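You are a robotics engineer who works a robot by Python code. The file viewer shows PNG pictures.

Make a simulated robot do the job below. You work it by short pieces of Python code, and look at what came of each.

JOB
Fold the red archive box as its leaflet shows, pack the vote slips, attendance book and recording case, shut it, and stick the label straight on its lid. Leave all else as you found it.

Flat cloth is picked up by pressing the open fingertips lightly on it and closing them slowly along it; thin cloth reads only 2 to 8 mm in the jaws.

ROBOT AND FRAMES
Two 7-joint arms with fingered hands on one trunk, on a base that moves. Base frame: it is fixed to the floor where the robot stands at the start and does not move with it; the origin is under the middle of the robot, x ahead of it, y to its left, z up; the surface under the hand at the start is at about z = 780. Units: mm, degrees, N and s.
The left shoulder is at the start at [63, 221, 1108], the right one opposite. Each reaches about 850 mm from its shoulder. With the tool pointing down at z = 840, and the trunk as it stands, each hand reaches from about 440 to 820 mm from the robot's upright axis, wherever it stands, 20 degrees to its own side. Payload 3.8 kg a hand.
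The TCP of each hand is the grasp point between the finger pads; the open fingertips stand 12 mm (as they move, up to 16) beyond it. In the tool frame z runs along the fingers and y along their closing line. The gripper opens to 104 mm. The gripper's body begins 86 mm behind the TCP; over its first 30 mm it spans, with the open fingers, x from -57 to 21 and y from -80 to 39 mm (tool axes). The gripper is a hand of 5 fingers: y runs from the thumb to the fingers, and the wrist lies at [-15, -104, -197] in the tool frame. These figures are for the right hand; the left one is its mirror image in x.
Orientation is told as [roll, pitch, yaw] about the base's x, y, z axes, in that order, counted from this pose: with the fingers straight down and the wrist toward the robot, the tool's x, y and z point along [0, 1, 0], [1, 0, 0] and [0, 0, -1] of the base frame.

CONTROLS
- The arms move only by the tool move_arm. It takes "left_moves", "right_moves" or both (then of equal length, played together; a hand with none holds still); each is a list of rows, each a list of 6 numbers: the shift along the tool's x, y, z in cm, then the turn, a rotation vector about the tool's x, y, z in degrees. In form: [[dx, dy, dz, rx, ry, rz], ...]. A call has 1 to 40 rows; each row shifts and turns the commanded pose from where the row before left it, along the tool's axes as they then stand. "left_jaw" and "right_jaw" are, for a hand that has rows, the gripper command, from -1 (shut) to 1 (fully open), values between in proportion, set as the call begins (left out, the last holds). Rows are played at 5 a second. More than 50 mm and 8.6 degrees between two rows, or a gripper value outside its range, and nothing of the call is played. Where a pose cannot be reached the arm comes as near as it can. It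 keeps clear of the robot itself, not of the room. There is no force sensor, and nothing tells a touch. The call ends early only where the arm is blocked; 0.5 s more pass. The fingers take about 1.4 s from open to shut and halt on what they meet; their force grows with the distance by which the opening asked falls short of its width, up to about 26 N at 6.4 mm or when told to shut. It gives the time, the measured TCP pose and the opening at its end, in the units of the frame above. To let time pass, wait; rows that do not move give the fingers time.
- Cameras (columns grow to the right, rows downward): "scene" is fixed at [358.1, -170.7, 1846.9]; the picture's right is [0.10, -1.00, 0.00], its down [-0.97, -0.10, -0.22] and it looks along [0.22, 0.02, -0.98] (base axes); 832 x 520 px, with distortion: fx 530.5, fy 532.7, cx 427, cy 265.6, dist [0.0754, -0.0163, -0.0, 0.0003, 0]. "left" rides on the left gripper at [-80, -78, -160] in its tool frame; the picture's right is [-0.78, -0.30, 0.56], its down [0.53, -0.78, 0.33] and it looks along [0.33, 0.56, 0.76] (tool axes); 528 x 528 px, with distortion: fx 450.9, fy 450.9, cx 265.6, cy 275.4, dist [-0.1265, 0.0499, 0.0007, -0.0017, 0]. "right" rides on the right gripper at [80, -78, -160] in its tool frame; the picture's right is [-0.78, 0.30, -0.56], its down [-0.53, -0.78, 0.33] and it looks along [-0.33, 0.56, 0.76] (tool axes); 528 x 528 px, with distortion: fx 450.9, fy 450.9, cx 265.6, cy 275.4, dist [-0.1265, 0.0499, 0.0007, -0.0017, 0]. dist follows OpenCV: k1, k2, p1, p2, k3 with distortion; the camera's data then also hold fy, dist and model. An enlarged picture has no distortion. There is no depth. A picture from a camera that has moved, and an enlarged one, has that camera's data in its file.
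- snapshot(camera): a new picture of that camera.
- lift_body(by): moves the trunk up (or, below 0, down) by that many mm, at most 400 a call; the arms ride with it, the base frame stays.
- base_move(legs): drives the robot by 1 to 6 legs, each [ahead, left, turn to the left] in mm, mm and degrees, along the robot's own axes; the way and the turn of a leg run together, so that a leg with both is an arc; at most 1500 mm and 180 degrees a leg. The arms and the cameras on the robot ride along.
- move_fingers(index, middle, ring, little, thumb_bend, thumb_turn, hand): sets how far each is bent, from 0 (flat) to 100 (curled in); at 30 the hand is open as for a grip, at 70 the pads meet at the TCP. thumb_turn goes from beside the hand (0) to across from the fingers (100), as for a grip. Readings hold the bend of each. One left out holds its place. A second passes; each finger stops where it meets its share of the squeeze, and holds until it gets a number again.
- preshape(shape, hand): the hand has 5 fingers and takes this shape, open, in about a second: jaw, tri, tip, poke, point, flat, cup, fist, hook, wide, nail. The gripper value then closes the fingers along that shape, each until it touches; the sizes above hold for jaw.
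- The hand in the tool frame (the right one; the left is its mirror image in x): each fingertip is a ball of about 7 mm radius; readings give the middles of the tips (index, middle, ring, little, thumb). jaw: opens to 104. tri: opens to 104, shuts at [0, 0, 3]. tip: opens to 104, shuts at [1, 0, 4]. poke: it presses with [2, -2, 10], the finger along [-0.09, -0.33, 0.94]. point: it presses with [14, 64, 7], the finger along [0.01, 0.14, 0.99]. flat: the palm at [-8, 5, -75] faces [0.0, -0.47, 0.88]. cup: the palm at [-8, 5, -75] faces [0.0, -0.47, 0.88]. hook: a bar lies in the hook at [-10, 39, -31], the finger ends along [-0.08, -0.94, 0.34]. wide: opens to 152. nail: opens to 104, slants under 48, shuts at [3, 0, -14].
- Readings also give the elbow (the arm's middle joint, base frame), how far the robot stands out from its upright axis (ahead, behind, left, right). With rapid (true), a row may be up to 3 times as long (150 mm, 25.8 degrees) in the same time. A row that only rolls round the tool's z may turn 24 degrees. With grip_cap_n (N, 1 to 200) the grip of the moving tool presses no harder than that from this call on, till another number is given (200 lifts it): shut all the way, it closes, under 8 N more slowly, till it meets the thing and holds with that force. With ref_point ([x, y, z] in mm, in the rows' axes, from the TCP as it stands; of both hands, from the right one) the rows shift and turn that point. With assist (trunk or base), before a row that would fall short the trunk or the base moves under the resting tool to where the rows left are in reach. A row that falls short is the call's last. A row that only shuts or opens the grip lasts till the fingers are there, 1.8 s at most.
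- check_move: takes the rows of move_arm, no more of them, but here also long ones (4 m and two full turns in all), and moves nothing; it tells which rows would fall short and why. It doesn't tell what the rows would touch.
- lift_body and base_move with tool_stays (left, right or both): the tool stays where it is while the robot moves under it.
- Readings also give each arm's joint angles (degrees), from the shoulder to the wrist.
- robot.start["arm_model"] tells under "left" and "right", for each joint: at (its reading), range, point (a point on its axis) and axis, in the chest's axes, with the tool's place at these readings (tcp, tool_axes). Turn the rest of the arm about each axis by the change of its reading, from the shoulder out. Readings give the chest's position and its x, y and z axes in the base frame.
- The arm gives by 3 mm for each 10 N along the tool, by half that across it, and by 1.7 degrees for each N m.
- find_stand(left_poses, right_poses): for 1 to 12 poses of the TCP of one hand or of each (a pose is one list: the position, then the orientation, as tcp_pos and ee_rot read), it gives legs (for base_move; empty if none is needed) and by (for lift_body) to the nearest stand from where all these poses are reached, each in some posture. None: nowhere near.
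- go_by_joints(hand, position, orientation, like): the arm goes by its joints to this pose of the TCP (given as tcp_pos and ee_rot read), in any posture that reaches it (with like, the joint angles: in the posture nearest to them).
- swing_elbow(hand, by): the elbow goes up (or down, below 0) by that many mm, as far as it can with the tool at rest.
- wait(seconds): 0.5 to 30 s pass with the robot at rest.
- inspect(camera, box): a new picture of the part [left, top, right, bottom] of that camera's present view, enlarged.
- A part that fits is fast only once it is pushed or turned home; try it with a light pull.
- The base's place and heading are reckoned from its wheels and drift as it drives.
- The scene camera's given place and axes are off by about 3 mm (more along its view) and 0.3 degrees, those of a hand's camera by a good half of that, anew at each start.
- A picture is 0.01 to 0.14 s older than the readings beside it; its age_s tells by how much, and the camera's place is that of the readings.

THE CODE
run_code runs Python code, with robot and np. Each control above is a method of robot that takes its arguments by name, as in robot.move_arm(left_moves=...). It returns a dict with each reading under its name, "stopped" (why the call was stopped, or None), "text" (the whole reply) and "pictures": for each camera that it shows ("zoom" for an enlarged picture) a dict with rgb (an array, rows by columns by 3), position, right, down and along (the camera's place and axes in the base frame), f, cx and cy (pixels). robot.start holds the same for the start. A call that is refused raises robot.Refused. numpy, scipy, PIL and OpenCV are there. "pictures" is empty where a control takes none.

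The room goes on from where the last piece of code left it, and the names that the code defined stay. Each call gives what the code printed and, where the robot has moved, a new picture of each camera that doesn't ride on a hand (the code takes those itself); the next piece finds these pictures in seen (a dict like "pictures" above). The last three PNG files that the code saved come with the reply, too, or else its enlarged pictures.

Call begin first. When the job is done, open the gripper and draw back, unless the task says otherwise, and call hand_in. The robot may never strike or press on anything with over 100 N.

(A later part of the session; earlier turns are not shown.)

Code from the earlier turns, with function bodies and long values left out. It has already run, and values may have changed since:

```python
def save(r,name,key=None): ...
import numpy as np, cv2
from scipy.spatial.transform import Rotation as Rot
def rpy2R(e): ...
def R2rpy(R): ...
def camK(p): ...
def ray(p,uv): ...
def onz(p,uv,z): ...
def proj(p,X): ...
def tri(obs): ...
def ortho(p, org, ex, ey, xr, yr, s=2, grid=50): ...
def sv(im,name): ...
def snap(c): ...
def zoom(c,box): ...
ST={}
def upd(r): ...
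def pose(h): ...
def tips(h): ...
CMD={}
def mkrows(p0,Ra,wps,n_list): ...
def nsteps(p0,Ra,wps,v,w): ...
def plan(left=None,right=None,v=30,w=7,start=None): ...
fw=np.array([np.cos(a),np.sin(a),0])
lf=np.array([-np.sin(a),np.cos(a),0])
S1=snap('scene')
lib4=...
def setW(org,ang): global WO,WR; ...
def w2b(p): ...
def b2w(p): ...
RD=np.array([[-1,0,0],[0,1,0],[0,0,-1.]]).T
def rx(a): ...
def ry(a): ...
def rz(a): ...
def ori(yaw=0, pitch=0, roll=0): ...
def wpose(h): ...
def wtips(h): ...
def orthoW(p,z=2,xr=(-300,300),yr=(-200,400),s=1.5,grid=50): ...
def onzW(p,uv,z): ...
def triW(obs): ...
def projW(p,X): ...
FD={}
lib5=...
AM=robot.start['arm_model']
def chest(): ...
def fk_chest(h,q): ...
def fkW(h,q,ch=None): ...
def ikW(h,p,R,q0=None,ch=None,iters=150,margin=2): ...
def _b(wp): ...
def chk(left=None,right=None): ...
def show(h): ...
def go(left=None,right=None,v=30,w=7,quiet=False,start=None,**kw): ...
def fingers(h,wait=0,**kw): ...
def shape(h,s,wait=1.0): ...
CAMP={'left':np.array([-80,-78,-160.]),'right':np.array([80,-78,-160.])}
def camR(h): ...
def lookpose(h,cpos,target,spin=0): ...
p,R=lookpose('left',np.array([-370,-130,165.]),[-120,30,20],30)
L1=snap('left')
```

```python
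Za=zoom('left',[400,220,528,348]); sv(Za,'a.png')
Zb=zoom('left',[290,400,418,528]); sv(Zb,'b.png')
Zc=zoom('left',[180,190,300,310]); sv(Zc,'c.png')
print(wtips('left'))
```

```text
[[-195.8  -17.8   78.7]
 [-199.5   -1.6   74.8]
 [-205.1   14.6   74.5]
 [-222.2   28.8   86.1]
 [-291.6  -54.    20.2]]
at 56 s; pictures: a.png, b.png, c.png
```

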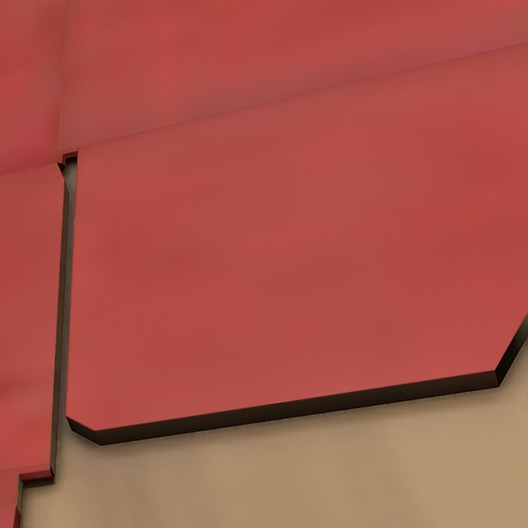

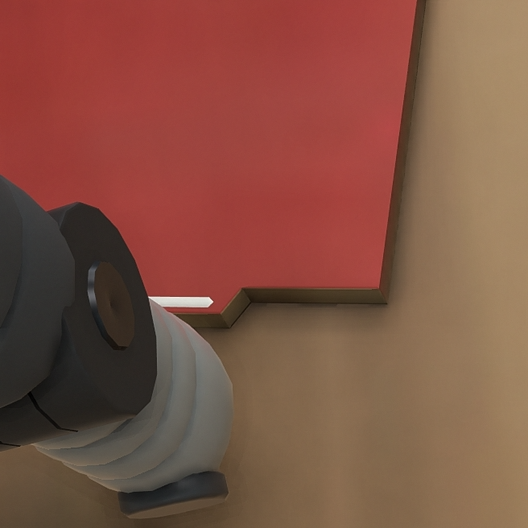

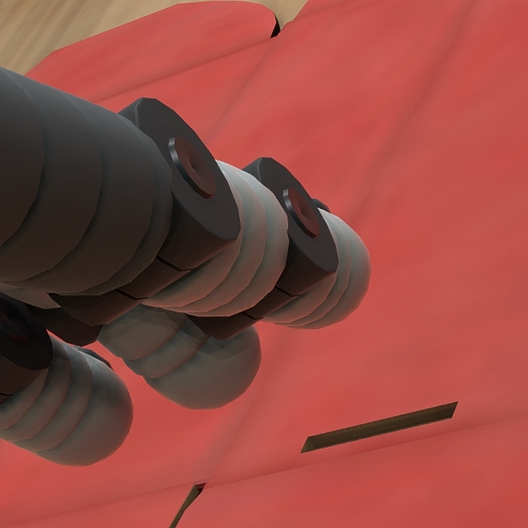

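```python
p,R=lookpose('left',np.array([-270,-130,240.]),[50,-60,210],30); print(p, p+R@np.array([0,-60,0]))
pr=np.array([40,-130,230.])
print(chk(left=(p,R),right=(pr,ori())))
r=go(left=(p,R),right=(pr,ori()))
shape('right','nail')
L2=snap('left'); sv(L2,'a.png')
print(projW(L2,wtips('right')))
```

```text
[-89.4 -75.6 190.1] [-127.9  -75.9  144.1]
every row is in reach
left fingertips at the last pose, as now bent (base frame): [[436.0, -341.0, 1013.0], [449.0, -352.0, 1011.0], [464.0, -361.0, 1013.0], [487.0, -357.0, 1021.0], [479.0, -279.0, 923.0]]
right fingertips at the last pose, as now bent (base frame): [[403.0, -418.0, 1005.0], [395.0, -433.0, 1004.0], [388.0, -448.0, 1008.0], [377.0, -460.0, 1027.0], [298.0, -365.0, 1006.0]]
left at [-87.2 -75.3 189.3] err [ 2.2  0.3 -0.8] rot err [ 0.1  0.1 -0.1] q [50.3, 13.4, -4.1, 74.8, 104.4, -97.1, -60.4]
right at [  39.8 -131.7  228.4] err [-0.2 -1.7 -1.6] rot err [-0.1 -0.1 -0.2] q [88.7, 32.9, -60.7, 120.4, 53.8, -106.9, 71.2]
[[269.3 247.7]
 [313.6 139.8]
 [314.5 128. ]
 [310.3 122.8]
 [423.2 160.9]]
at 60 s; pictures: scene, a.png
```

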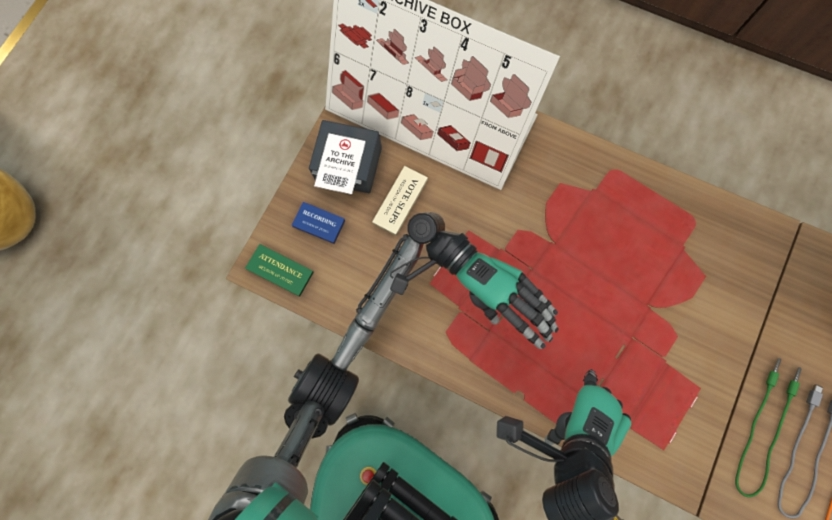

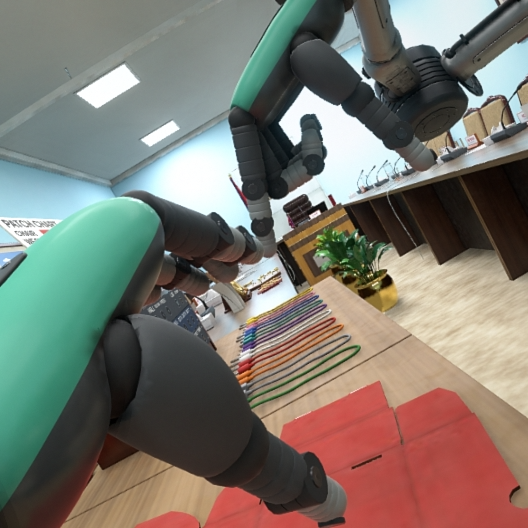

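```python
r=go(left=(p+[-20,70,20],R),right=(pr+[0,0,-30],ori()))
def sideview(h='right',cam='left',xoff=3,s=2.5,yr=(-110,130),zr=(-40,130)):
    P=snap(cam); pp,RR=pose(h)
    c=proj(P,pp+RR@np.array([0,10,-40]))[0]
    Z=zoom(cam,[max(0,c[0]-170),max(0,c[1]-170),min(528,c[0]+170),min(528,c[1]+170)])
    return ortho(Z,pp+RR[:,0]*xoff,RR[:,1],-RR[:,2],yr,zr,s,20)
ims=[]
ims.append(sideview()); print('nail open',ST['right_fingertips'])
z0=[[0,0,0,0,0,0]]
r=upd(robot.move_arm(right_moves=z0,right_jaw=-0.5)); upd(robot.wait(seconds=0.5)); ims.append(sideview()); print('nail -0.5',ST['right_fingertips'],ST['right_finger_gap'])
r=upd(robot.move_arm(right_moves=z0,right_jaw=-1)); upd(robot.wait(seconds=0.5)); ims.append(sideview()); print('nail -1',ST['right_fingertips'])
shape('right','flat',1.5); ims.append(sideview()); print('flat',ST['right_fingertips'])
sv(np.vstack([np.hstack(ims[:2]),np.hstack(ims[2:])]),'a.png')
ims=[]
for s_ in ['point','poke','hook','jaw']:
    shape('right',s_,1.5); ims.append(sideview()); print(s_,ST['right_fingertips'])
sv(np.vstack([np.hstack(ims[:2]),np.hstack(ims[2:])]),'b.png')
```

```text
left at [-111.4   -5.5  211.8] err [-2.1  0.1  1.7] rot err [ 0.   0.1 -0.1] q [69.7, 12.6, -6.3, 44.7, 102.4, -102.1, -70.8]
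right at [  40.1 -128.   198.1] err [ 0.1  2.  -1.9] rot err [0.1 0.1 0.4] q [88.4, 35.7, -65.7, 121.6, 52.6, -101.8, 72.8]
nail open [[-0.2, 58.8, 2.1], [-8.7, -3.6, -46.8], [-25.6, -8.6, -55.6], [-36.8, -8.2, -62.0], [-0.2, -58.8, 2.0]]
nail -0.5 [[2.3, 21.6, -14.1], [-9.1, -4.1, -47.4], [-25.0, -6.9, -54.6], [-37.6, -8.0, -61.8], [2.6, -21.3, -14.7]] 26.4
nail -1 [[3.7, 2.8, -13.8], [-9.1, -4.6, -50.9], [-24.4, -7.0, -58.0], [-36.5, -8.4, -63.6], [3.4, -6.6, -15.1]]
flat [[11.9, 95.4, -24.6], [-10.2, 105.8, -19.8], [-32.3, 96.9, -23.7], [-54.5, 75.3, -36.3], [42.2, 55.6, -47.5]]
point [[14.4, 62.1, 0.4], [-9.1, -6.8, -57.0], [-24.7, -10.3, -63.3], [-36.9, -10.4, -66.9], [17.4, 31.3, -26.9]]
poke [[2.8, 0.7, 3.4], [-9.4, -3.6, -47.1], [-25.4, -6.9, -55.4], [-36.9, -7.9, -61.9], [6.4, -2.5, -40.7]]
hook [[7.9, 33.0, -16.3], [-9.8, 37.1, -11.4], [-27.4, 31.0, -14.9], [-47.0, 20.4, -30.6], [49.3, 48.5, -42.1]]
jaw [[6.4, 53.9, 4.2], [-11.6, 58.7, 4.2], [-26.8, 60.7, 0.3], [-43.6, 56.8, -18.8], [-0.4, -60.9, 1.7]]
at 81 s; pictures: scene, a.png, b.png
```

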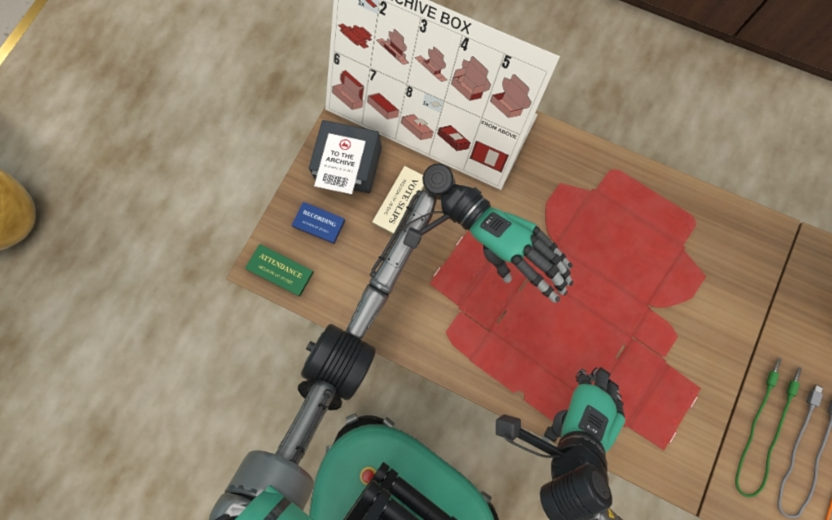

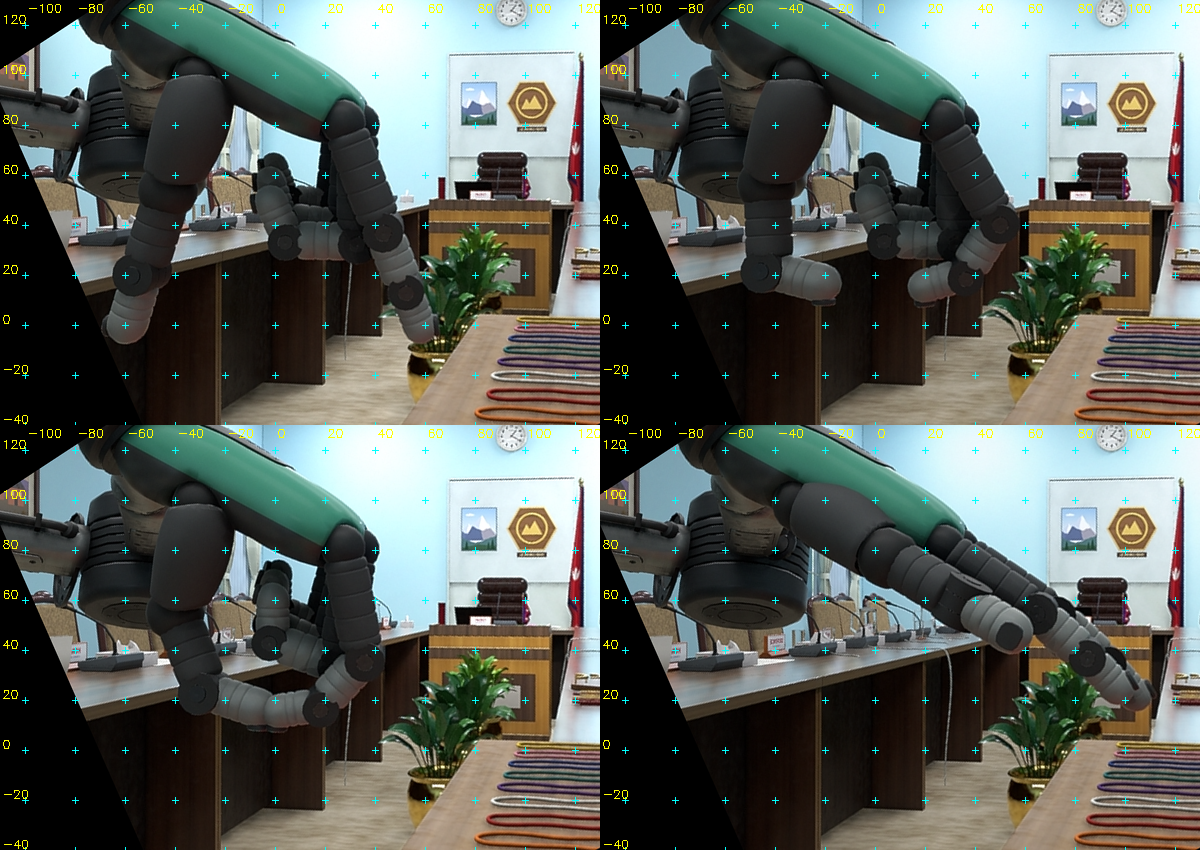

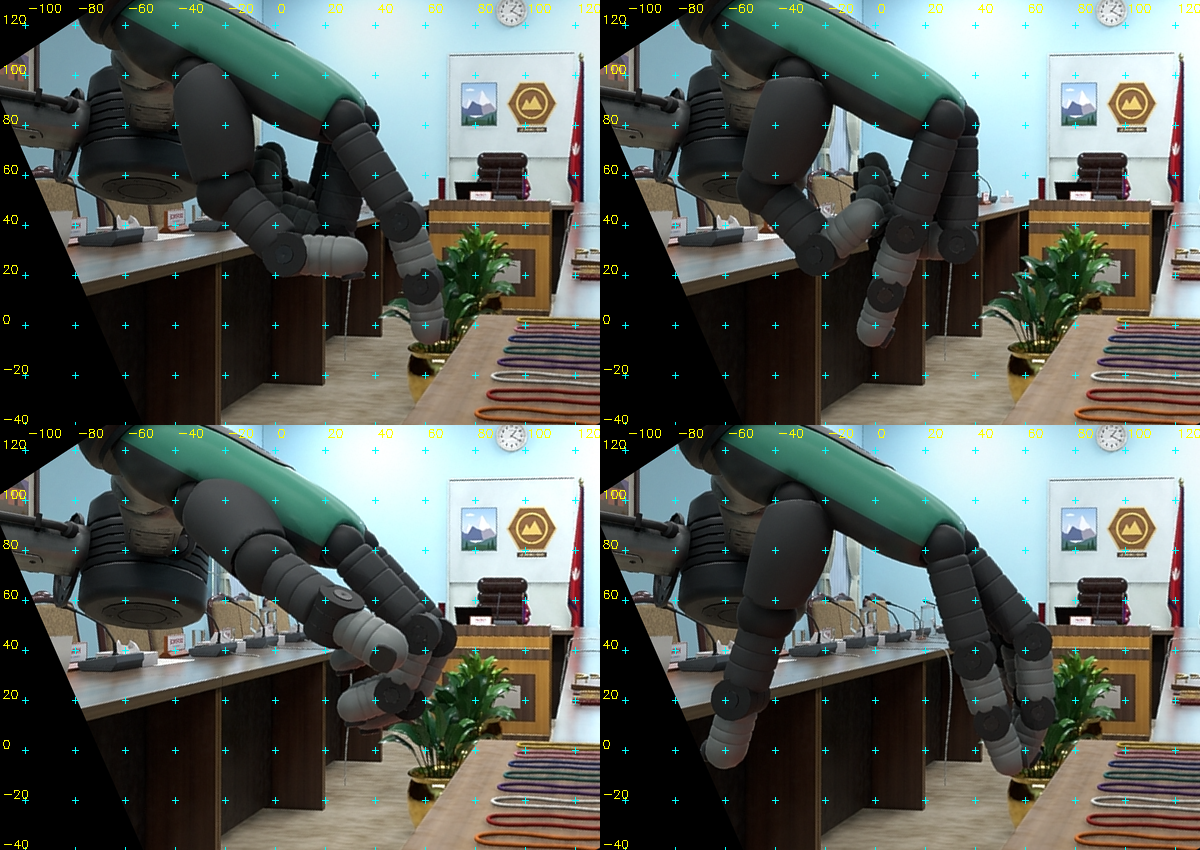

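```python
r=go(left=(np.array([-330,-80,220.]),ori(-30)),right=(np.array([330,-100,220.]),ori(30)))
def mosaic(z=3,xr=(-290,290),yr=(-170,380),s=2,grid=50,tile=150):
    rows=[]
    ys=np.arange(yr[1],yr[0],-tile); xs=np.arange(xr[0],xr[1],tile)
    for y1 in ys:
        row=[]
        for x0 in xs:
            x1=min(x0+tile,xr[1]); y0=max(y1-tile,yr[0])
            uv=projW(S1,[[x0,y0,z],[x1,y0,z],[x0,y1,z],[x1,y1,z]])
            Z=zoom('scene',[max(0,uv[:,0].min()-3),max(0,uv[:,1].min()-3),min(832,uv[:,0].max()+4),min(520,uv[:,1].max()+4)])
            row.append(orthoW(Z,z,(x0,x1),(y0,y1),s,0))
        rows.append(np.hstack(row))
    im=np.ascontiguousarray(np.vstack(rows))
    if grid:
        for x in range(int(np.ceil(xr[0]/grid))*grid,int(xr[1]),grid):
            c=int(round((x-xr[0])*s))
            for y in range(int(np.ceil(yr[0]/grid))*grid,int(yr[1]),grid):
                r_=int(round((yr[1]-y)*s)); cv2.drawMarker(im,(c,r_),(0,255,255),cv2.MARKER_CROSS,7,1)
            cv2.putText(im,str(x),(c+2,12),0,0.4,(255,255,0),1)
        for y in range(int(np.ceil(yr[0]/grid))*grid,int(yr[1]),grid):
            r_=int(round((yr[1]-y)*s)); cv2.putText(im,str(y),(2,r_-2),0,0.4,(255,255,0),1)
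    return im
M0=mosaic(xr=(0,300),yr=(-160,140),s=4); sv(M0,'a.png')
M1=mosaic(xr=(-300,0),yr=(-160,140),s=4); sv(M1,'b.png')
M2=mosaic(xr=(-200,200),yr=(80,380),s=3); sv(M2,'c.png')
```

```text
left at [-329.7  -81.4  222.4] err [ 0.3 -1.4  2.4] rot err [-0.  -0.2 -0.1] q [49.7, 51.8, -5.2, 105.1, 70.5, -96.0, -6.9]
right at [ 330.7 -101.3  221.4] err [ 0.7 -1.3  1.4] rot err [0.1 0.2 0. ] q [75.4, 82.3, -48.2, 107.4, 95.8, -70.2, -6.0]
at 84 s; pictures: scene, a.png, b.png, c.png
```

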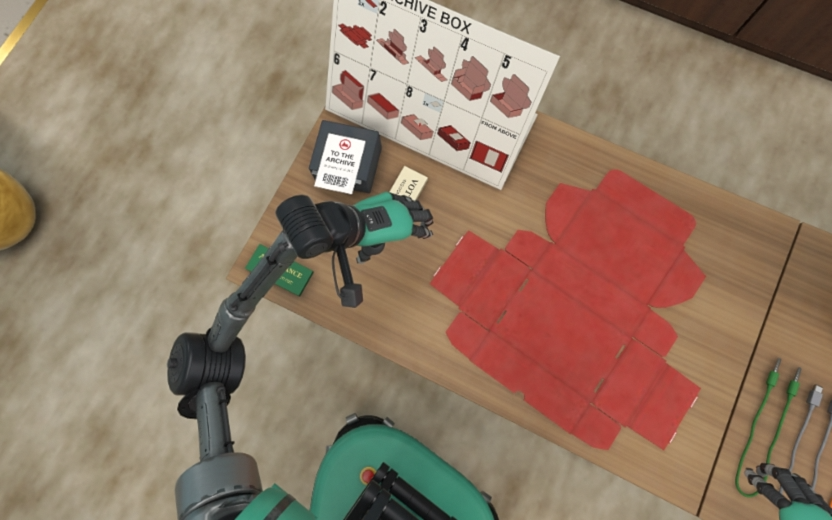

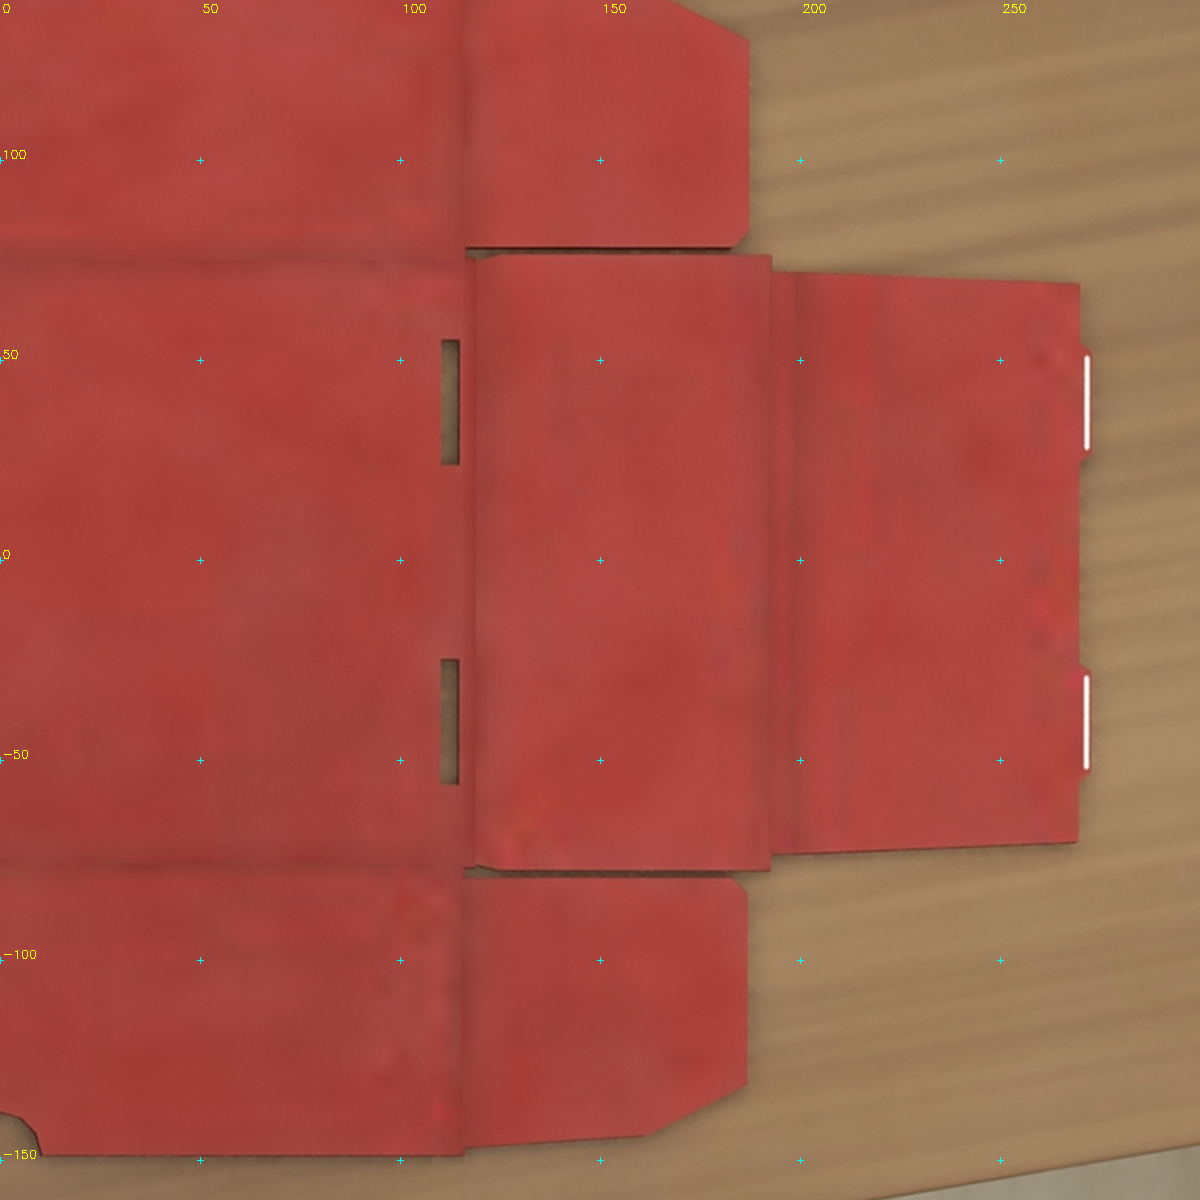

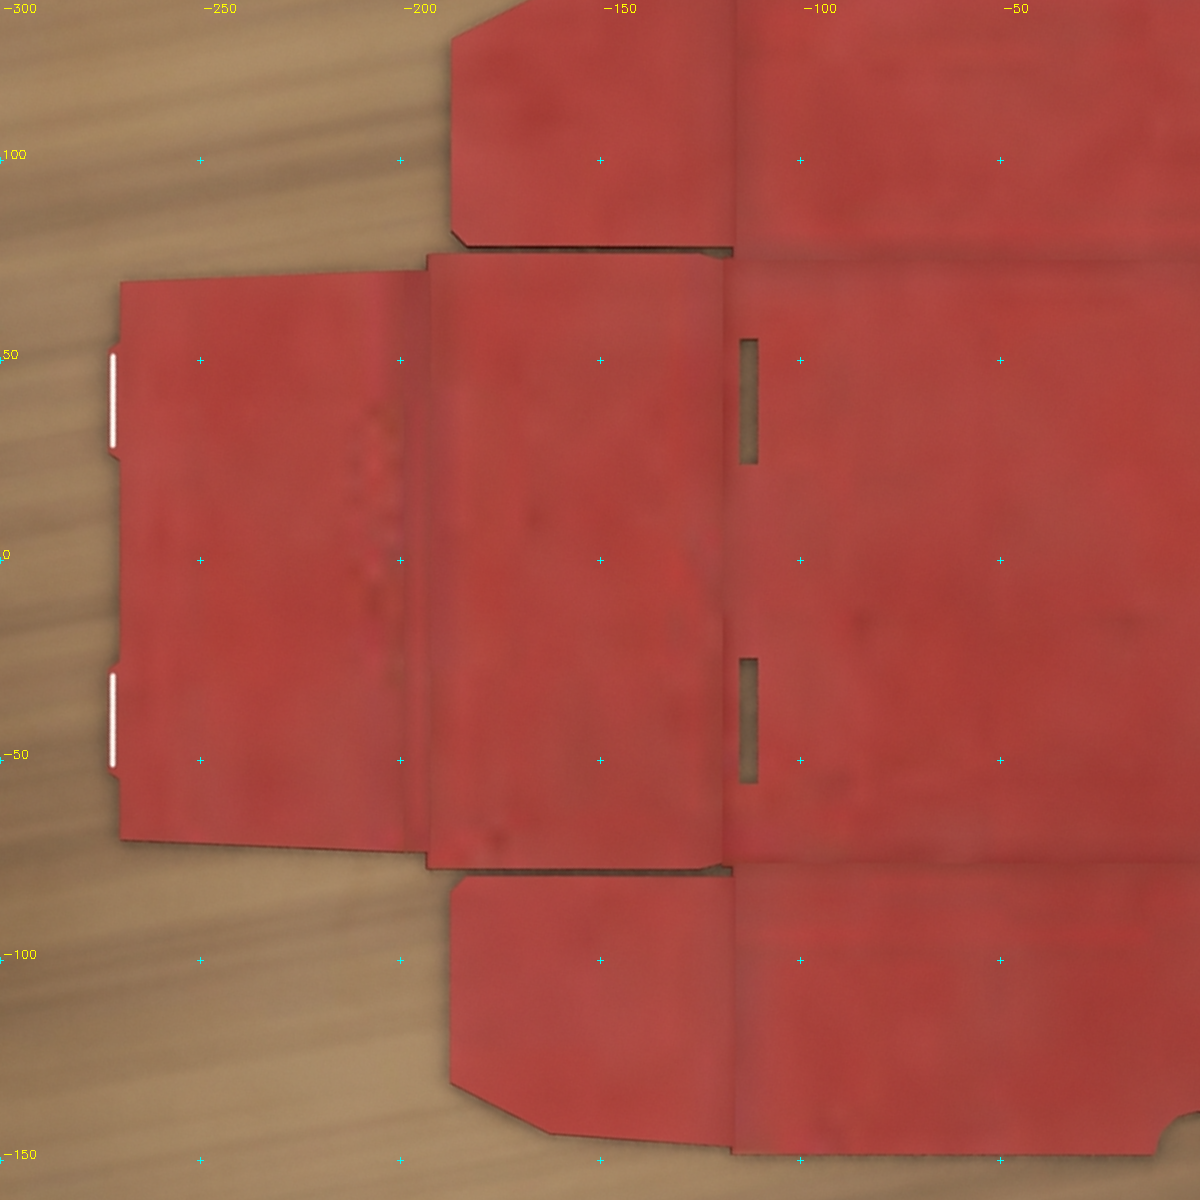

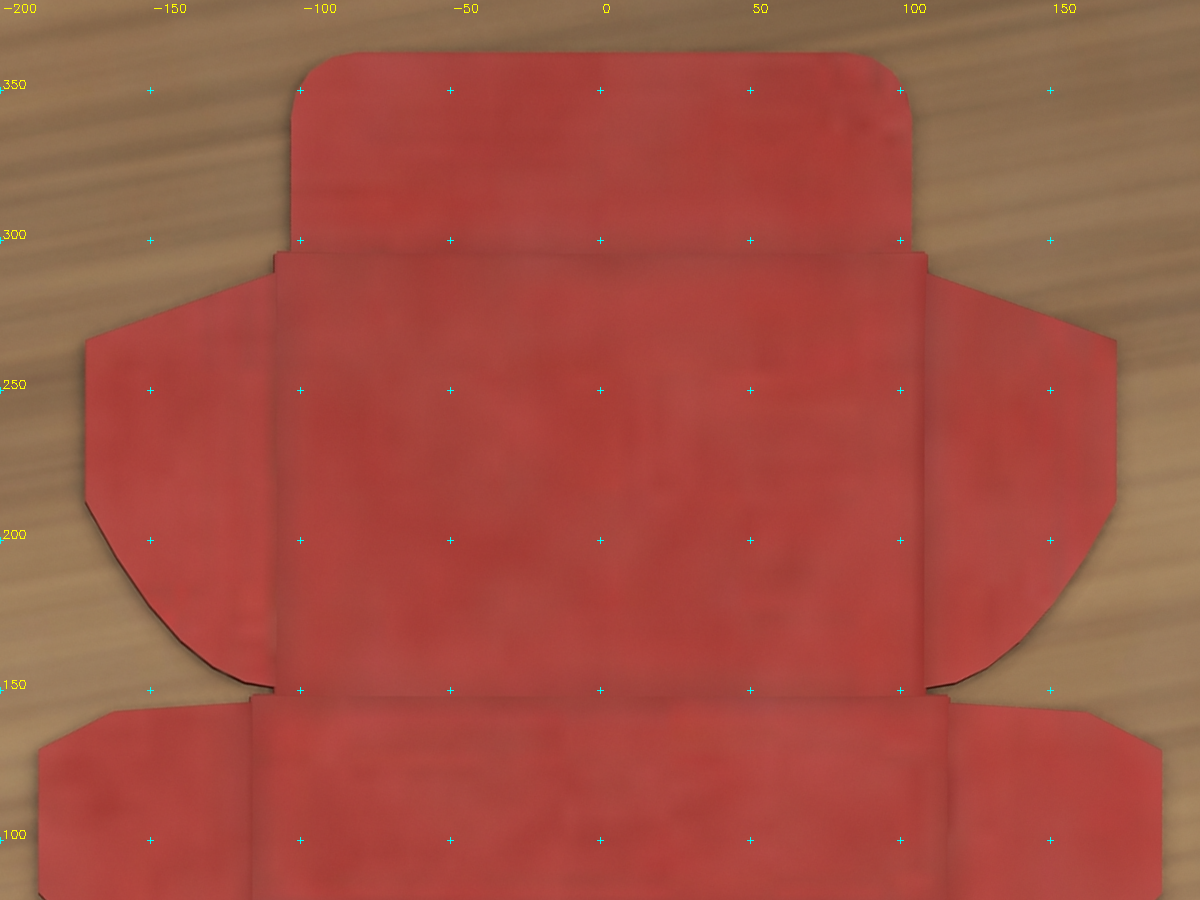

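```python
lib6 = r'''
TH=2.8
def mir(P,sx=1,sy=1): return [(x*sx,y*sy) for x,y in P]
PAN={}
def addp(n,par,poly,hp,ax): PAN[n]=dict(par=par,poly=np.array(poly,float),hp=np.array(list(hp)+[TH/2]),ax=np.array(ax,float))
addp('base',None,[(-119.3,-75.5),(119.3,-75.5),(119.3,75.5),(-119.3,75.5)],(0,0),(1,0,0))
wall=[(-116.3,75.5),(116.3,75.5),(116.3,148.3),(-116.3,148.3)]
addp('F','base',[(-116.3,-75.5),(116.3,-75.5),(116.3,-148.3),(11,-148.3),(8,-141),(0,-137.5),(-8,-141),(-11,-148.3),(-116.3,-148.3)],(0,-75.5),(-1,0,0))
addp('B','base',wall,(0,75.5),(1,0,0))
ear=[(116.3,78.7),(183,78.7),(187.2,82.7),(187.2,130.5),(162,143.3),(116.3,146.5)]
for sn,sx in(('R',1),('L',-1)):
    addp('eF'+sn,'F',mir(ear,sx,-1),(116.3*sx,0),(0,-sx,0))
    addp('eB'+sn,'B',mir(ear,sx,1),(116.3*sx,0),(0,-sx,0))
    addp('S'+sn,'base',mir([(119.3,-77),(192.8,-77),(192.8,77),(119.3,77)],sx),(119.3*sx,0),(0,-sx,0))
    addp('P'+sn,'S'+sn,mir([(192.8,-72.8),(199,-72.8),(199,72.8),(192.8,72.8)],sx),(192.8*sx,0),(0,-sx,0))
    addp('I'+sn,'P'+sn,mir([(199,-72.6),(270,-70),(270,-54),(273,-52),(273,-27),(270,-25),(270,25),(273,27),(273,52),(270,54),(270,70),(199,72.6)],sx),(199*sx,0),(0,-sx,0))
addp('lid','B',[(-108.8,148.3),(108.8,148.3),(108.8,296.3),(-108.8,296.3)],(0,148.3),(1,0,0))
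for sn,sx in(('R',1),('L',-1)):
    addp('D'+sn,'lid',mir([(108.8,151),(118.5,152.5),(129,157.5),(140,166.5),(150,178.5),(161,194.5),(172,213.5),(172,267),(108.8,289.5)],sx),(108.8*sx,0),(0,-sx,0))
addp('T','lid',[(-103.5,296.3),(103.5,296.3),(103.5,341),(101,352),(93,360),(82,363),(-82,363),(-93,360),(-101,352),(-103.5,341)],(0,296.3),(1,0,0))
BOX=dict(x=0,y=0,a=0,z=0)
def panT(n,B):
    p=PAN[n]
    if p['par'] is None: return rz(B.get('a',0))@rx(B.get('tx',0))@ry(B.get('ty',0)),np.array([B.get('x',0),B.get('y',0),B.get('z',0)],float)
    R,t=panT(p['par'],B); Ri=Rot.from_rotvec(p['ax']*np.radians(B.get(n,0))).as_matrix()
    return R@Ri, R@(p['hp']-Ri@p['hp'])+t
def ppt(n,xy,B=None,z=TH/2):
    R,t=panT(n,BOX if B is None else B); xy=np.array(xy,float)
    return np.concatenate([xy,np.full(xy.shape[:-1]+(1,),z)],-1)@R.T+t
def overlay(P,B=None,z=TH,scale=1,col=(0,255,0),pts=None,names=None):
    im=np.ascontiguousarray(P['rgb']).copy()
    if scale!=1: im=cv2.resize(im,None,fx=scale,fy=scale,interpolation=cv2.INTER_CUBIC)
    for n,p in PAN.items():
        if names and n not in names: continue
        X=ppt(n,p['poly'],B,z); X=np.vstack([X,X[:1]])
        for a,b in zip(X[:-1],X[1:]):
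            uv=projW(P,a+np.linspace(0,1,8)[:,None]*(b-a))
            for u,v in zip(uv[:-1],uv[1:]):
                if min(u[0],v[0])<-5000: continue
                cv2.line(im,tuple(int(t) for t in((u+.5)*scale-.5)*16),tuple(int(t) for t in((v+.5)*scale-.5)*16),col,1,cv2.LINE_AA,4)
    if pts is not None:
        for u in projW(P,pts): cv2.drawMarker(im,tuple(int(round(t)) for t in (u+.5)*scale-.5),(255,255,0),cv2.MARKER_CROSS,9,1)
    return im
def zoomW(cam,X,half,P=None):
    P=P or (S1 if cam=='scene' else snap(cam)); c=projW(P,X)[0]; W_,H_=(832,520) if cam=='scene' else (528,528)
    hx=half*W_/H_; cx=np.clip(c[0],hx,W_-hx); cy=np.clip(c[1],half,H_-half)
    return zoom(cam,[cx-hx,cy-half,cx+hx,cy+half])
'''
open('lib6.py','w').write(lib6); exec(lib6)
setW(w2b([0,-0.5,0]),-30)
r=go(left=(np.array([-170,0,130.]),ori(-10)),right=(np.array([170,0,130.]),ori(10)))
La=snap('left'); Ra=snap('right')
sv(overlay(La,scale=2),'a.png'); sv(overlay(Ra,scale=2),'b.png')
Z=zoom('scene',[420,200,720,440]); sv(overlay(Z,pts=np.vstack([wtips('left'),wtips('right')])),'c.png')
```

```text
left at [-170.7    0.3  130.6] err [-0.7  0.3  0.6] rot err [-0.1  0.6 -0.3] q [57.5, 30.1, -31.7, 99.4, 35.8, -89.1, 23.5]
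right at [172.1   1.4 129. ] err [ 2.1  1.4 -1. ] rot err [-0.1 -0.  -0.1] q [78.3, 48.8, -62.1, 99.8, 55.5, -72.7, 36.9]
at 86 s; pictures: scene, a.png, b.png, c.png
```

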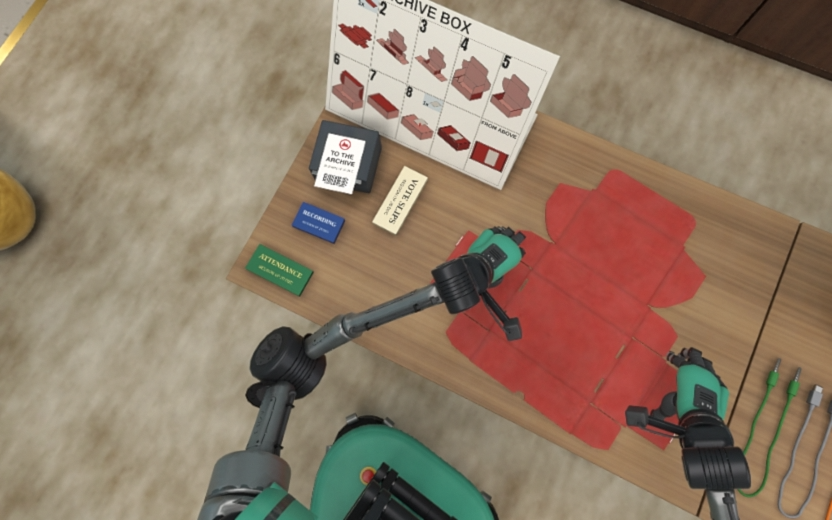

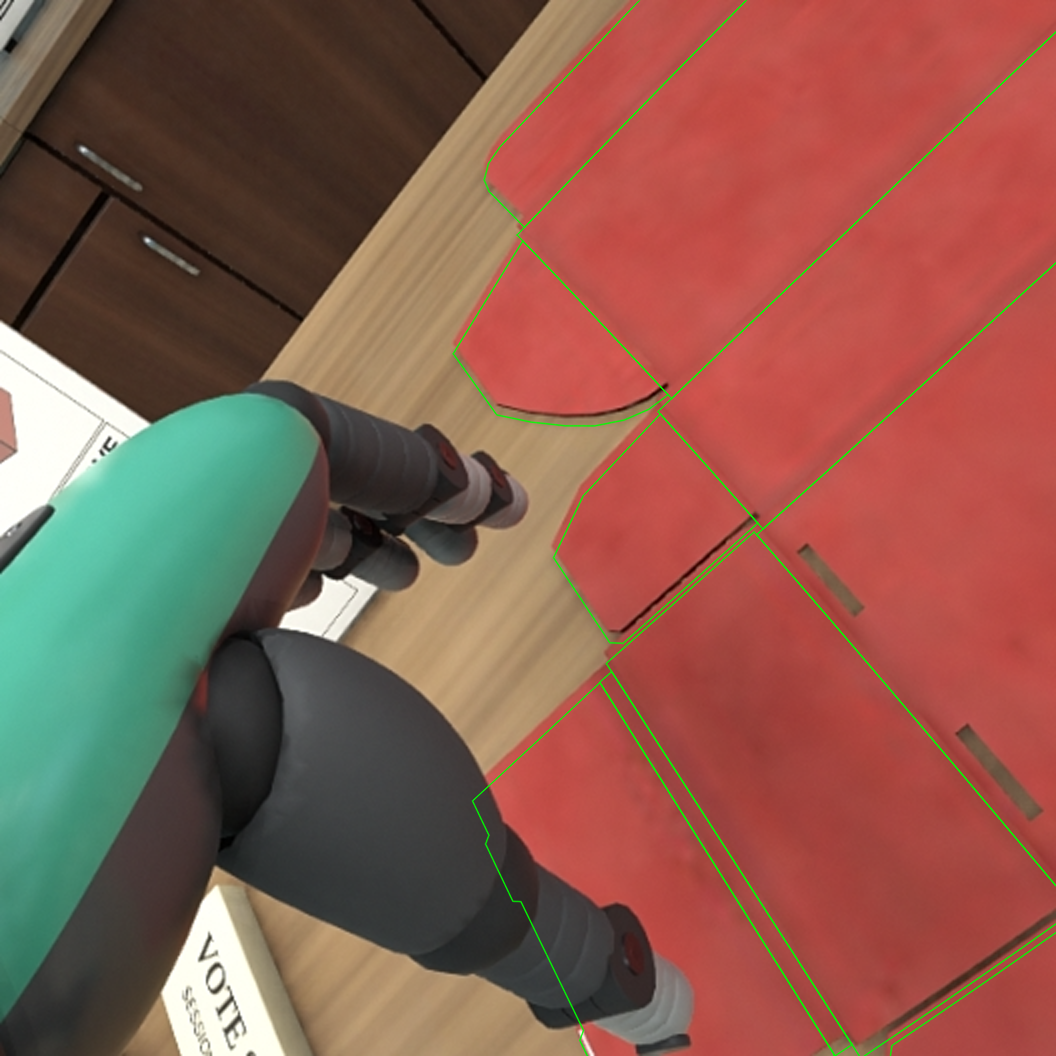

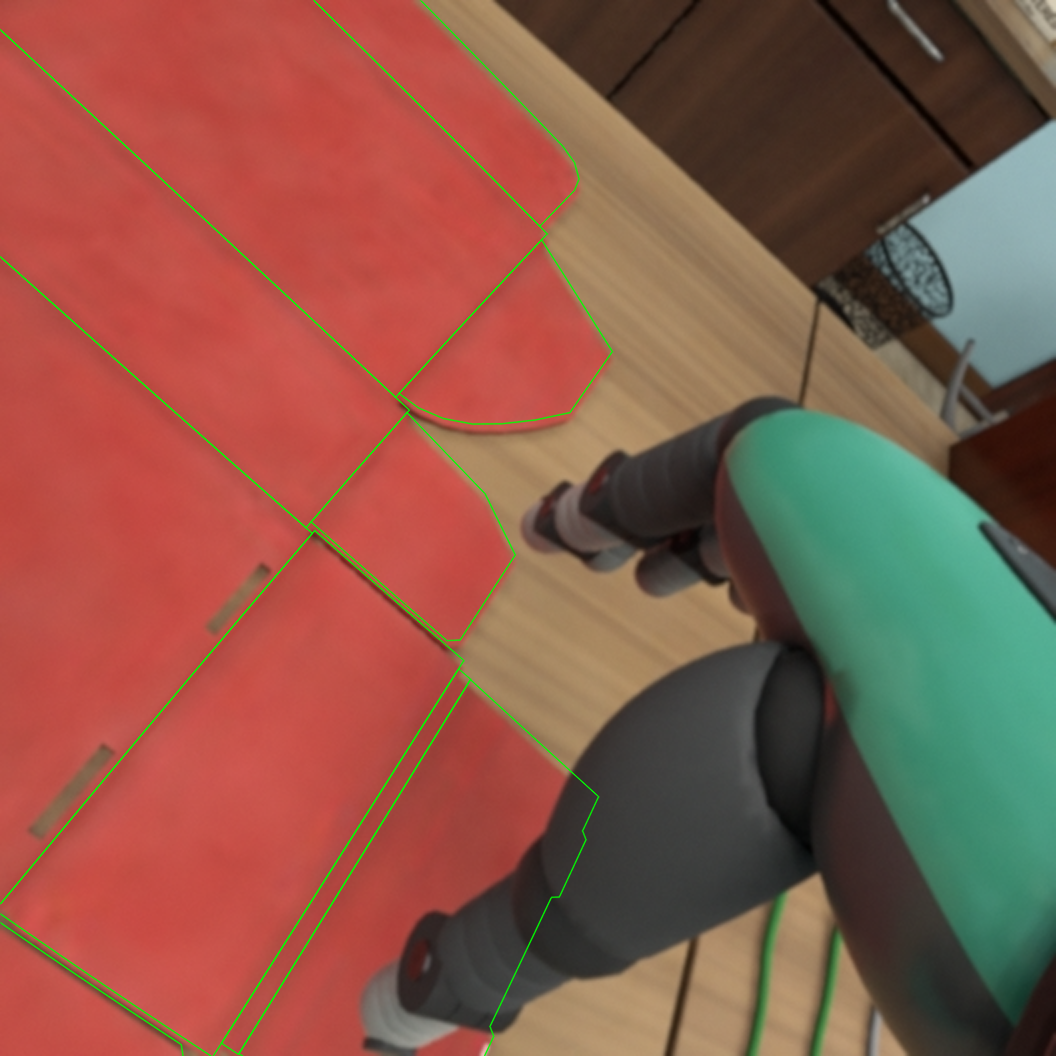

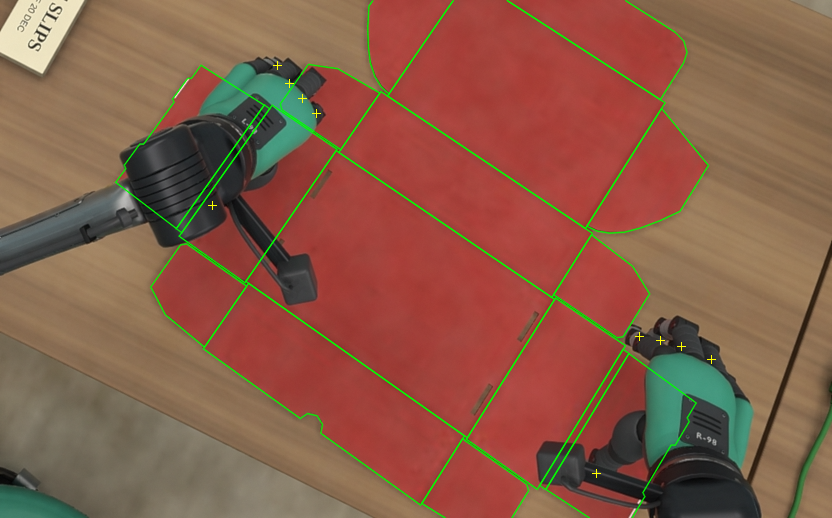

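```python
views=[('left',La),('right',Ra)]
def addviews():
    for h in('left','right'): views.append((h,snap(h)))
poses=[((-190,-110,150),ori(-10),(190,-110,150),ori(10)),
       ((-220,-40,150),ori(-60),(220,-40,150),ori(60)),
       ((-170,-60,110),ori(-70,20),(170,-60,110),ori(70,20)),
       ((-200,60,170),ori(-30,-15),(200,60,170),ori(30,-15)),
       ((-240,-90,130),ori(-20,0,-20),(240,-90,130),ori(20,0,20))]
for a,Ra_,b,Rb_ in poses:
    t=chk(left=(np.array(a,float),Ra_),right=(np.array(b,float),Rb_)).split('\n')[0]; print(t)
    if 'every row' in t:
        go(left=(np.array(a,float),Ra_),right=(np.array(b,float),Rb_),quiet=True); upd(robot.wait(seconds=0.5)); addviews()
ims=[cv2.resize(overlay(P),(400,400)) for h,P in views]
while len(ims)%4: ims.append(np.zeros_like(ims[0]))
sv(np.vstack([np.hstack(ims[i:i+4]) for i in range(0,len(ims),4)]),'a.png')
```

```text
every row is in reach
right at [ 188.3 -111.9  153.9] err [-1.7 -1.9  3.9] rot err [ 0.1 -0.2 -0.1] q [75.3, 67.1, -58.4, 126.5, 60.0, -76.4, 46.7]
every row is in reach
right at [220.1 -38.1 146.9] err [ 0.1  1.9 -3.1] rot err [-0.1  0.2  0.4] q [77.1, 56.7, -55.5, 90.2, 97.0, -72.6, -33.0]
every row is in reach
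every row is in reach
every row is in reach
at 99 s; pictures: scene, a.png
```

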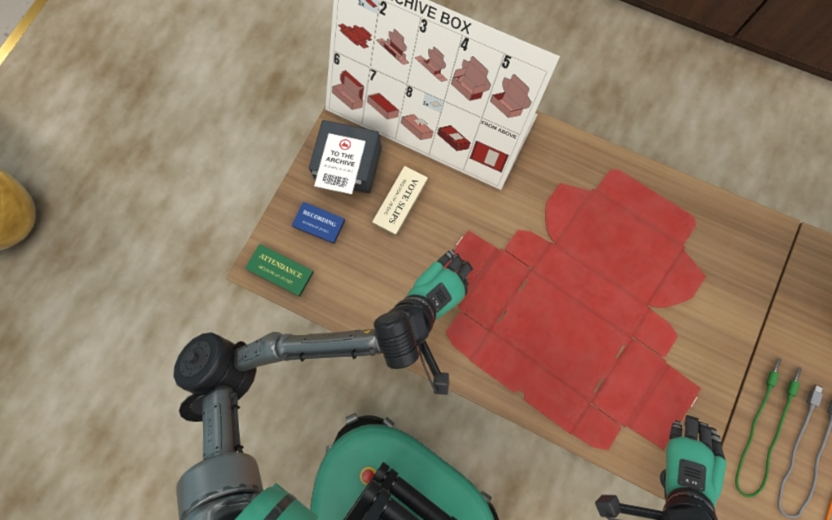

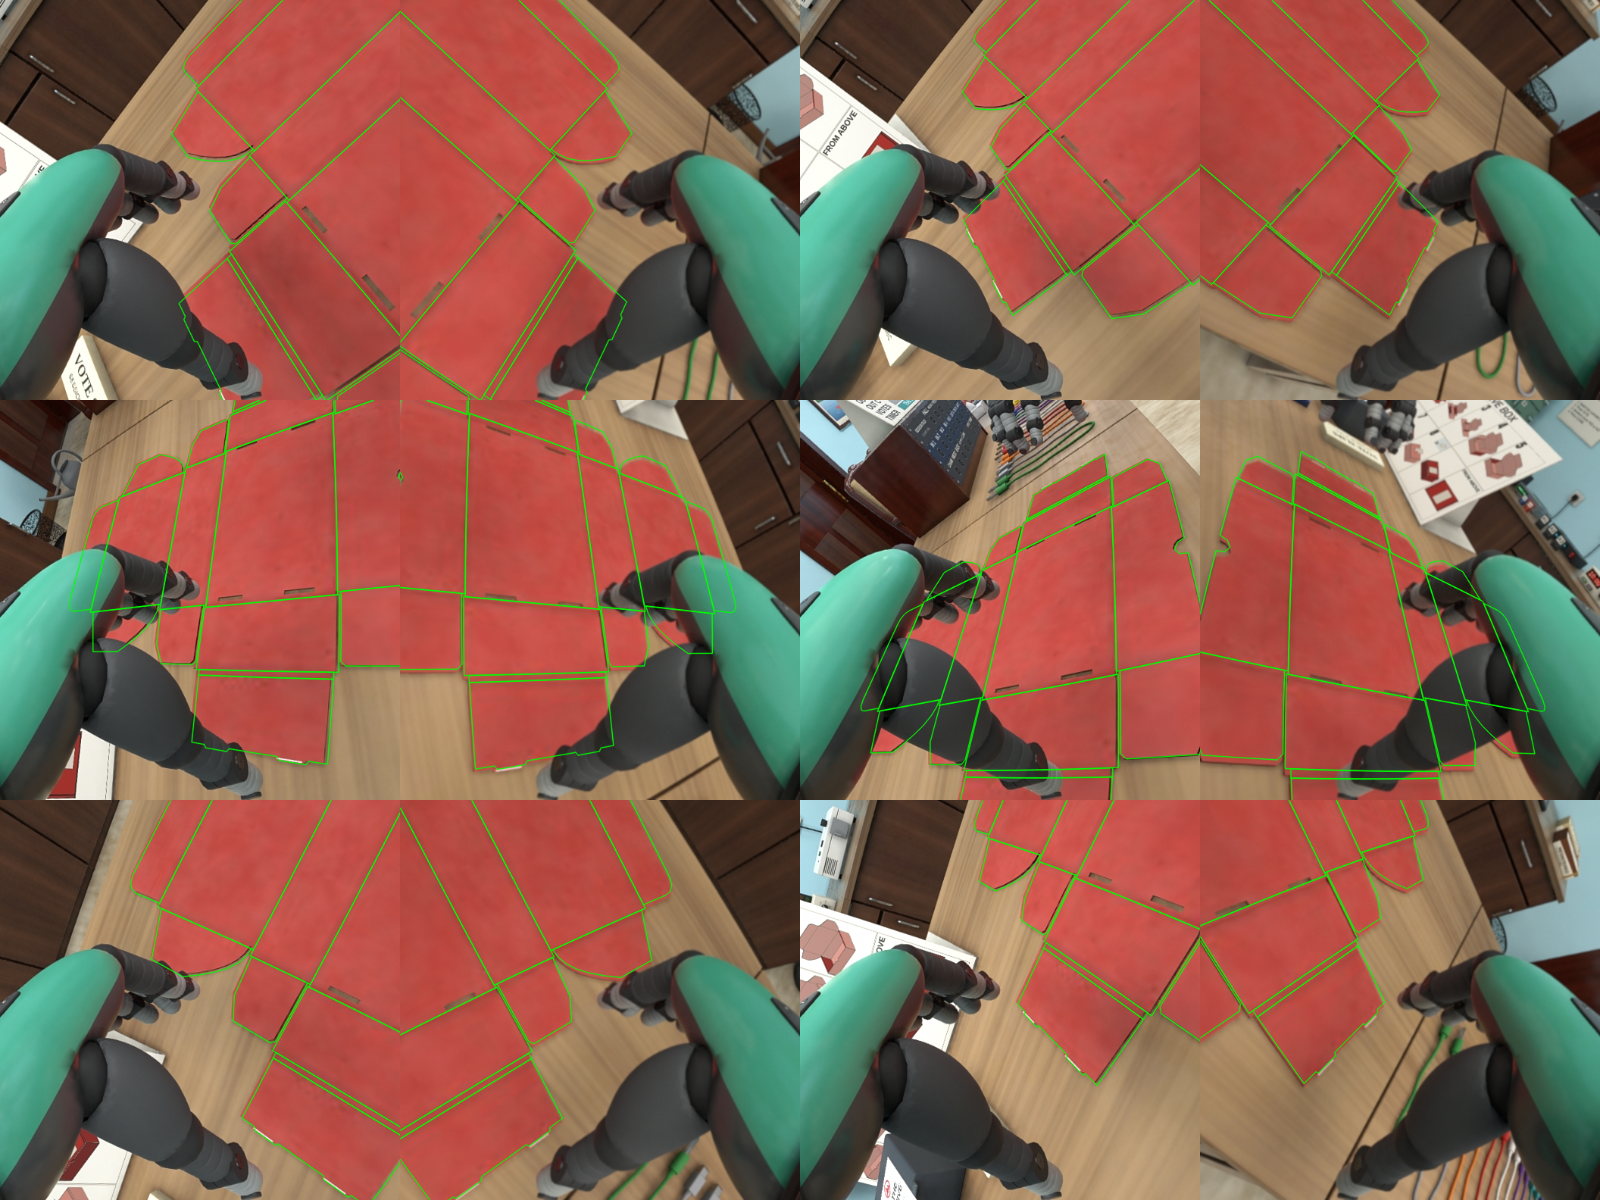

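```python
from scipy.optimize import least_squares
from scipy.ndimage import map_coordinates
edges=[]
def adde(a,b,nrm):
    a=np.array(a,float);b=np.array(b,float); L=np.linalg.norm(b-a); d=(b-a)/L; n=np.array([d[1],-d[0]]); 
    if n@np.array(nrm)<0:n=-n
    for t in np.arange(5,L-4.9,6): edges.append((a+d*t,n))
for sx in(1,-1):
    m=lambda x,y:(x*sx,y)
    adde(m(12,-148.3),m(116,-148.3),(0,-1)); adde(m(116.3,-146.5),m(162,-143.3),(0,-1)); adde(m(162,-143.3),m(187.2,-130.5),(0,-1))
    adde(m(187.2,-130.5),m(187.2,-83),(sx,0)); adde(m(187.2,130.5),m(187.2,83),(sx,0)); adde(m(162,143.3),m(187.2,130.5),(0,1))
    adde(m(205,72.4),m(270,70),(0,1)); adde(m(205,-72.4),m(270,-70),(0,-1)); adde(m(270,-24),m(270,24),(sx,0))
    adde(m(172,213.5),m(172,267),(sx,0)); adde(m(172,267),m(112,288.4),(0,1)); adde(m(103.5,302),m(103.5,341),(sx,0)); adde(m(0,363),m(80,363),(0,1))
def edgeobs(P):
    im=P['rgb'].astype(float); f=(im[...,0]-im[...,1])/(im.sum(-1)+30); gb=(im[...,1]-im[...,2])/(im.sum(-1)+30); out=[]
    H_,W_=f.shape
    for q,n in edges:
        s=np.arange(-12,12.1,0.25); X=np.c_[q+s[:,None]*n,np.full(len(s),TH)]; uv=projW(P,X)
        if uv.min()<2 or uv[:,0].max()>W_-3 or uv[:,1].max()>H_-3: continue
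        if np.linalg.norm(uv[0]-uv[-1])<14: continue
        pr=map_coordinates(f,[uv[:,1],uv[:,0]],order=1); g=map_coordinates(gb,[uv[:,1],uv[:,0]],order=1)
        rr=map_coordinates(im[...,0]-im[...,1],[uv[:,1],uv[:,0]],order=1)
        if pr[:12].min()<0.22 or not(0.04<pr[-8:].mean()<0.14) or g[-8:].min()<0.05: continue
        th=(rr[:12].mean()+rr[-8:].mean())/2; i=np.argmax(rr<th)
        if i==0: continue
        t=(rr[i-1]-th)/(rr[i-1]-rr[i]); out.append((q,n,uv[i-1]+t*(uv[i]-uv[i-1])))
    return out
OB=[(h,P,edgeobs(P)) for h,P in views+[('left',L1)]]
print([len(o[2]) for o in OB])
def corr(P,c):
    Q=dict(P); K,d,Rc,o=camK(P); Rn=Rot.from_rotvec(np.radians(c[3:6])).as_matrix()@Rc
    Q['position']=o+Rc.T@c[:3]; Q['right'],Q['down'],Q['along']=Rn; return Q
def res(x):
    r=[]
    for h,P,ob in OB:
        if not ob: continue
        Q=corr(P,x[5:11] if h=='left' else x[11:17])
        X=np.atleast_2d(onzW(Q,[o[2] for o in ob],TH+x[3])); X=(X-[x[0],x[1],0])@rz(x[2])
        r+=list((((X[:,:2]-x[4]*0.001*np.array([o[0] for o in ob]))-np.array([o[0] for o in ob]))*np.array([o[1] for o in ob])).sum(1)/3)
    pri=np.r_[[1.5]*3,[.17]*3]
    return np.r_[r,x[5:11]/pri,x[11:17]/pri,x[4]/3]
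sol=least_squares(res,np.zeros(17),loss='soft_l1'); print(np.round(sol.x,2).tolist(), np.std(res(np.zeros(17))[:-13])*3, np.std(sol.fun[:-13])*3)
for i in range(4):
    upd(robot.wait(seconds=0.5)); print(wpose('left')[0],wpose('right')[0],ST['chest position'])
for i in range(3):
    upd(robot.move_arm(left_moves=z0,right_moves=z0)); print(wpose('left')[0],wpose('right')[0],ST['chest position'])
```

```text
[42, 39, 58, 59, 52, 26, 60, 55, 60, 61, 55, 55, 39]
[0.58, 1.73, -0.25, 1.18, 0.92, 0.17, 1.23, 0.24, -0.04, 0.03, -0.05, 1.52, -1.96, -0.85, -0.29, -0.09, -0.0] 2.9691681297994625 0.8106649047099332
[-239.8  -90.7  129.5] [241.8 -89.8 131.9] [-19.8, -123.6, 1115.4]
[-239.9  -90.7  129.5] [241.8 -89.8 131.9] [-19.8, -123.6, 1115.4]
[-239.9  -90.7  129.5] [241.8 -89.8 131.9] [-19.8, -123.6, 1115.4]
[-239.9  -90.7  129.5] [241.8 -89.8 131.9] [-19.8, -123.6, 1115.4]
[-239.9  -90.7  129.5] [241.8 -89.8 131.9] [-19.8, -123.6, 1115.4]
[-239.9  -90.7  129.5] [241.8 -89.8 131.9] [-19.8, -123.6, 1115.4]
[-239.9  -90.7  129.5] [241.8 -89.8 131.9] [-19.8, -123.6, 1115.4]
at 102 s; pictures: scene
```

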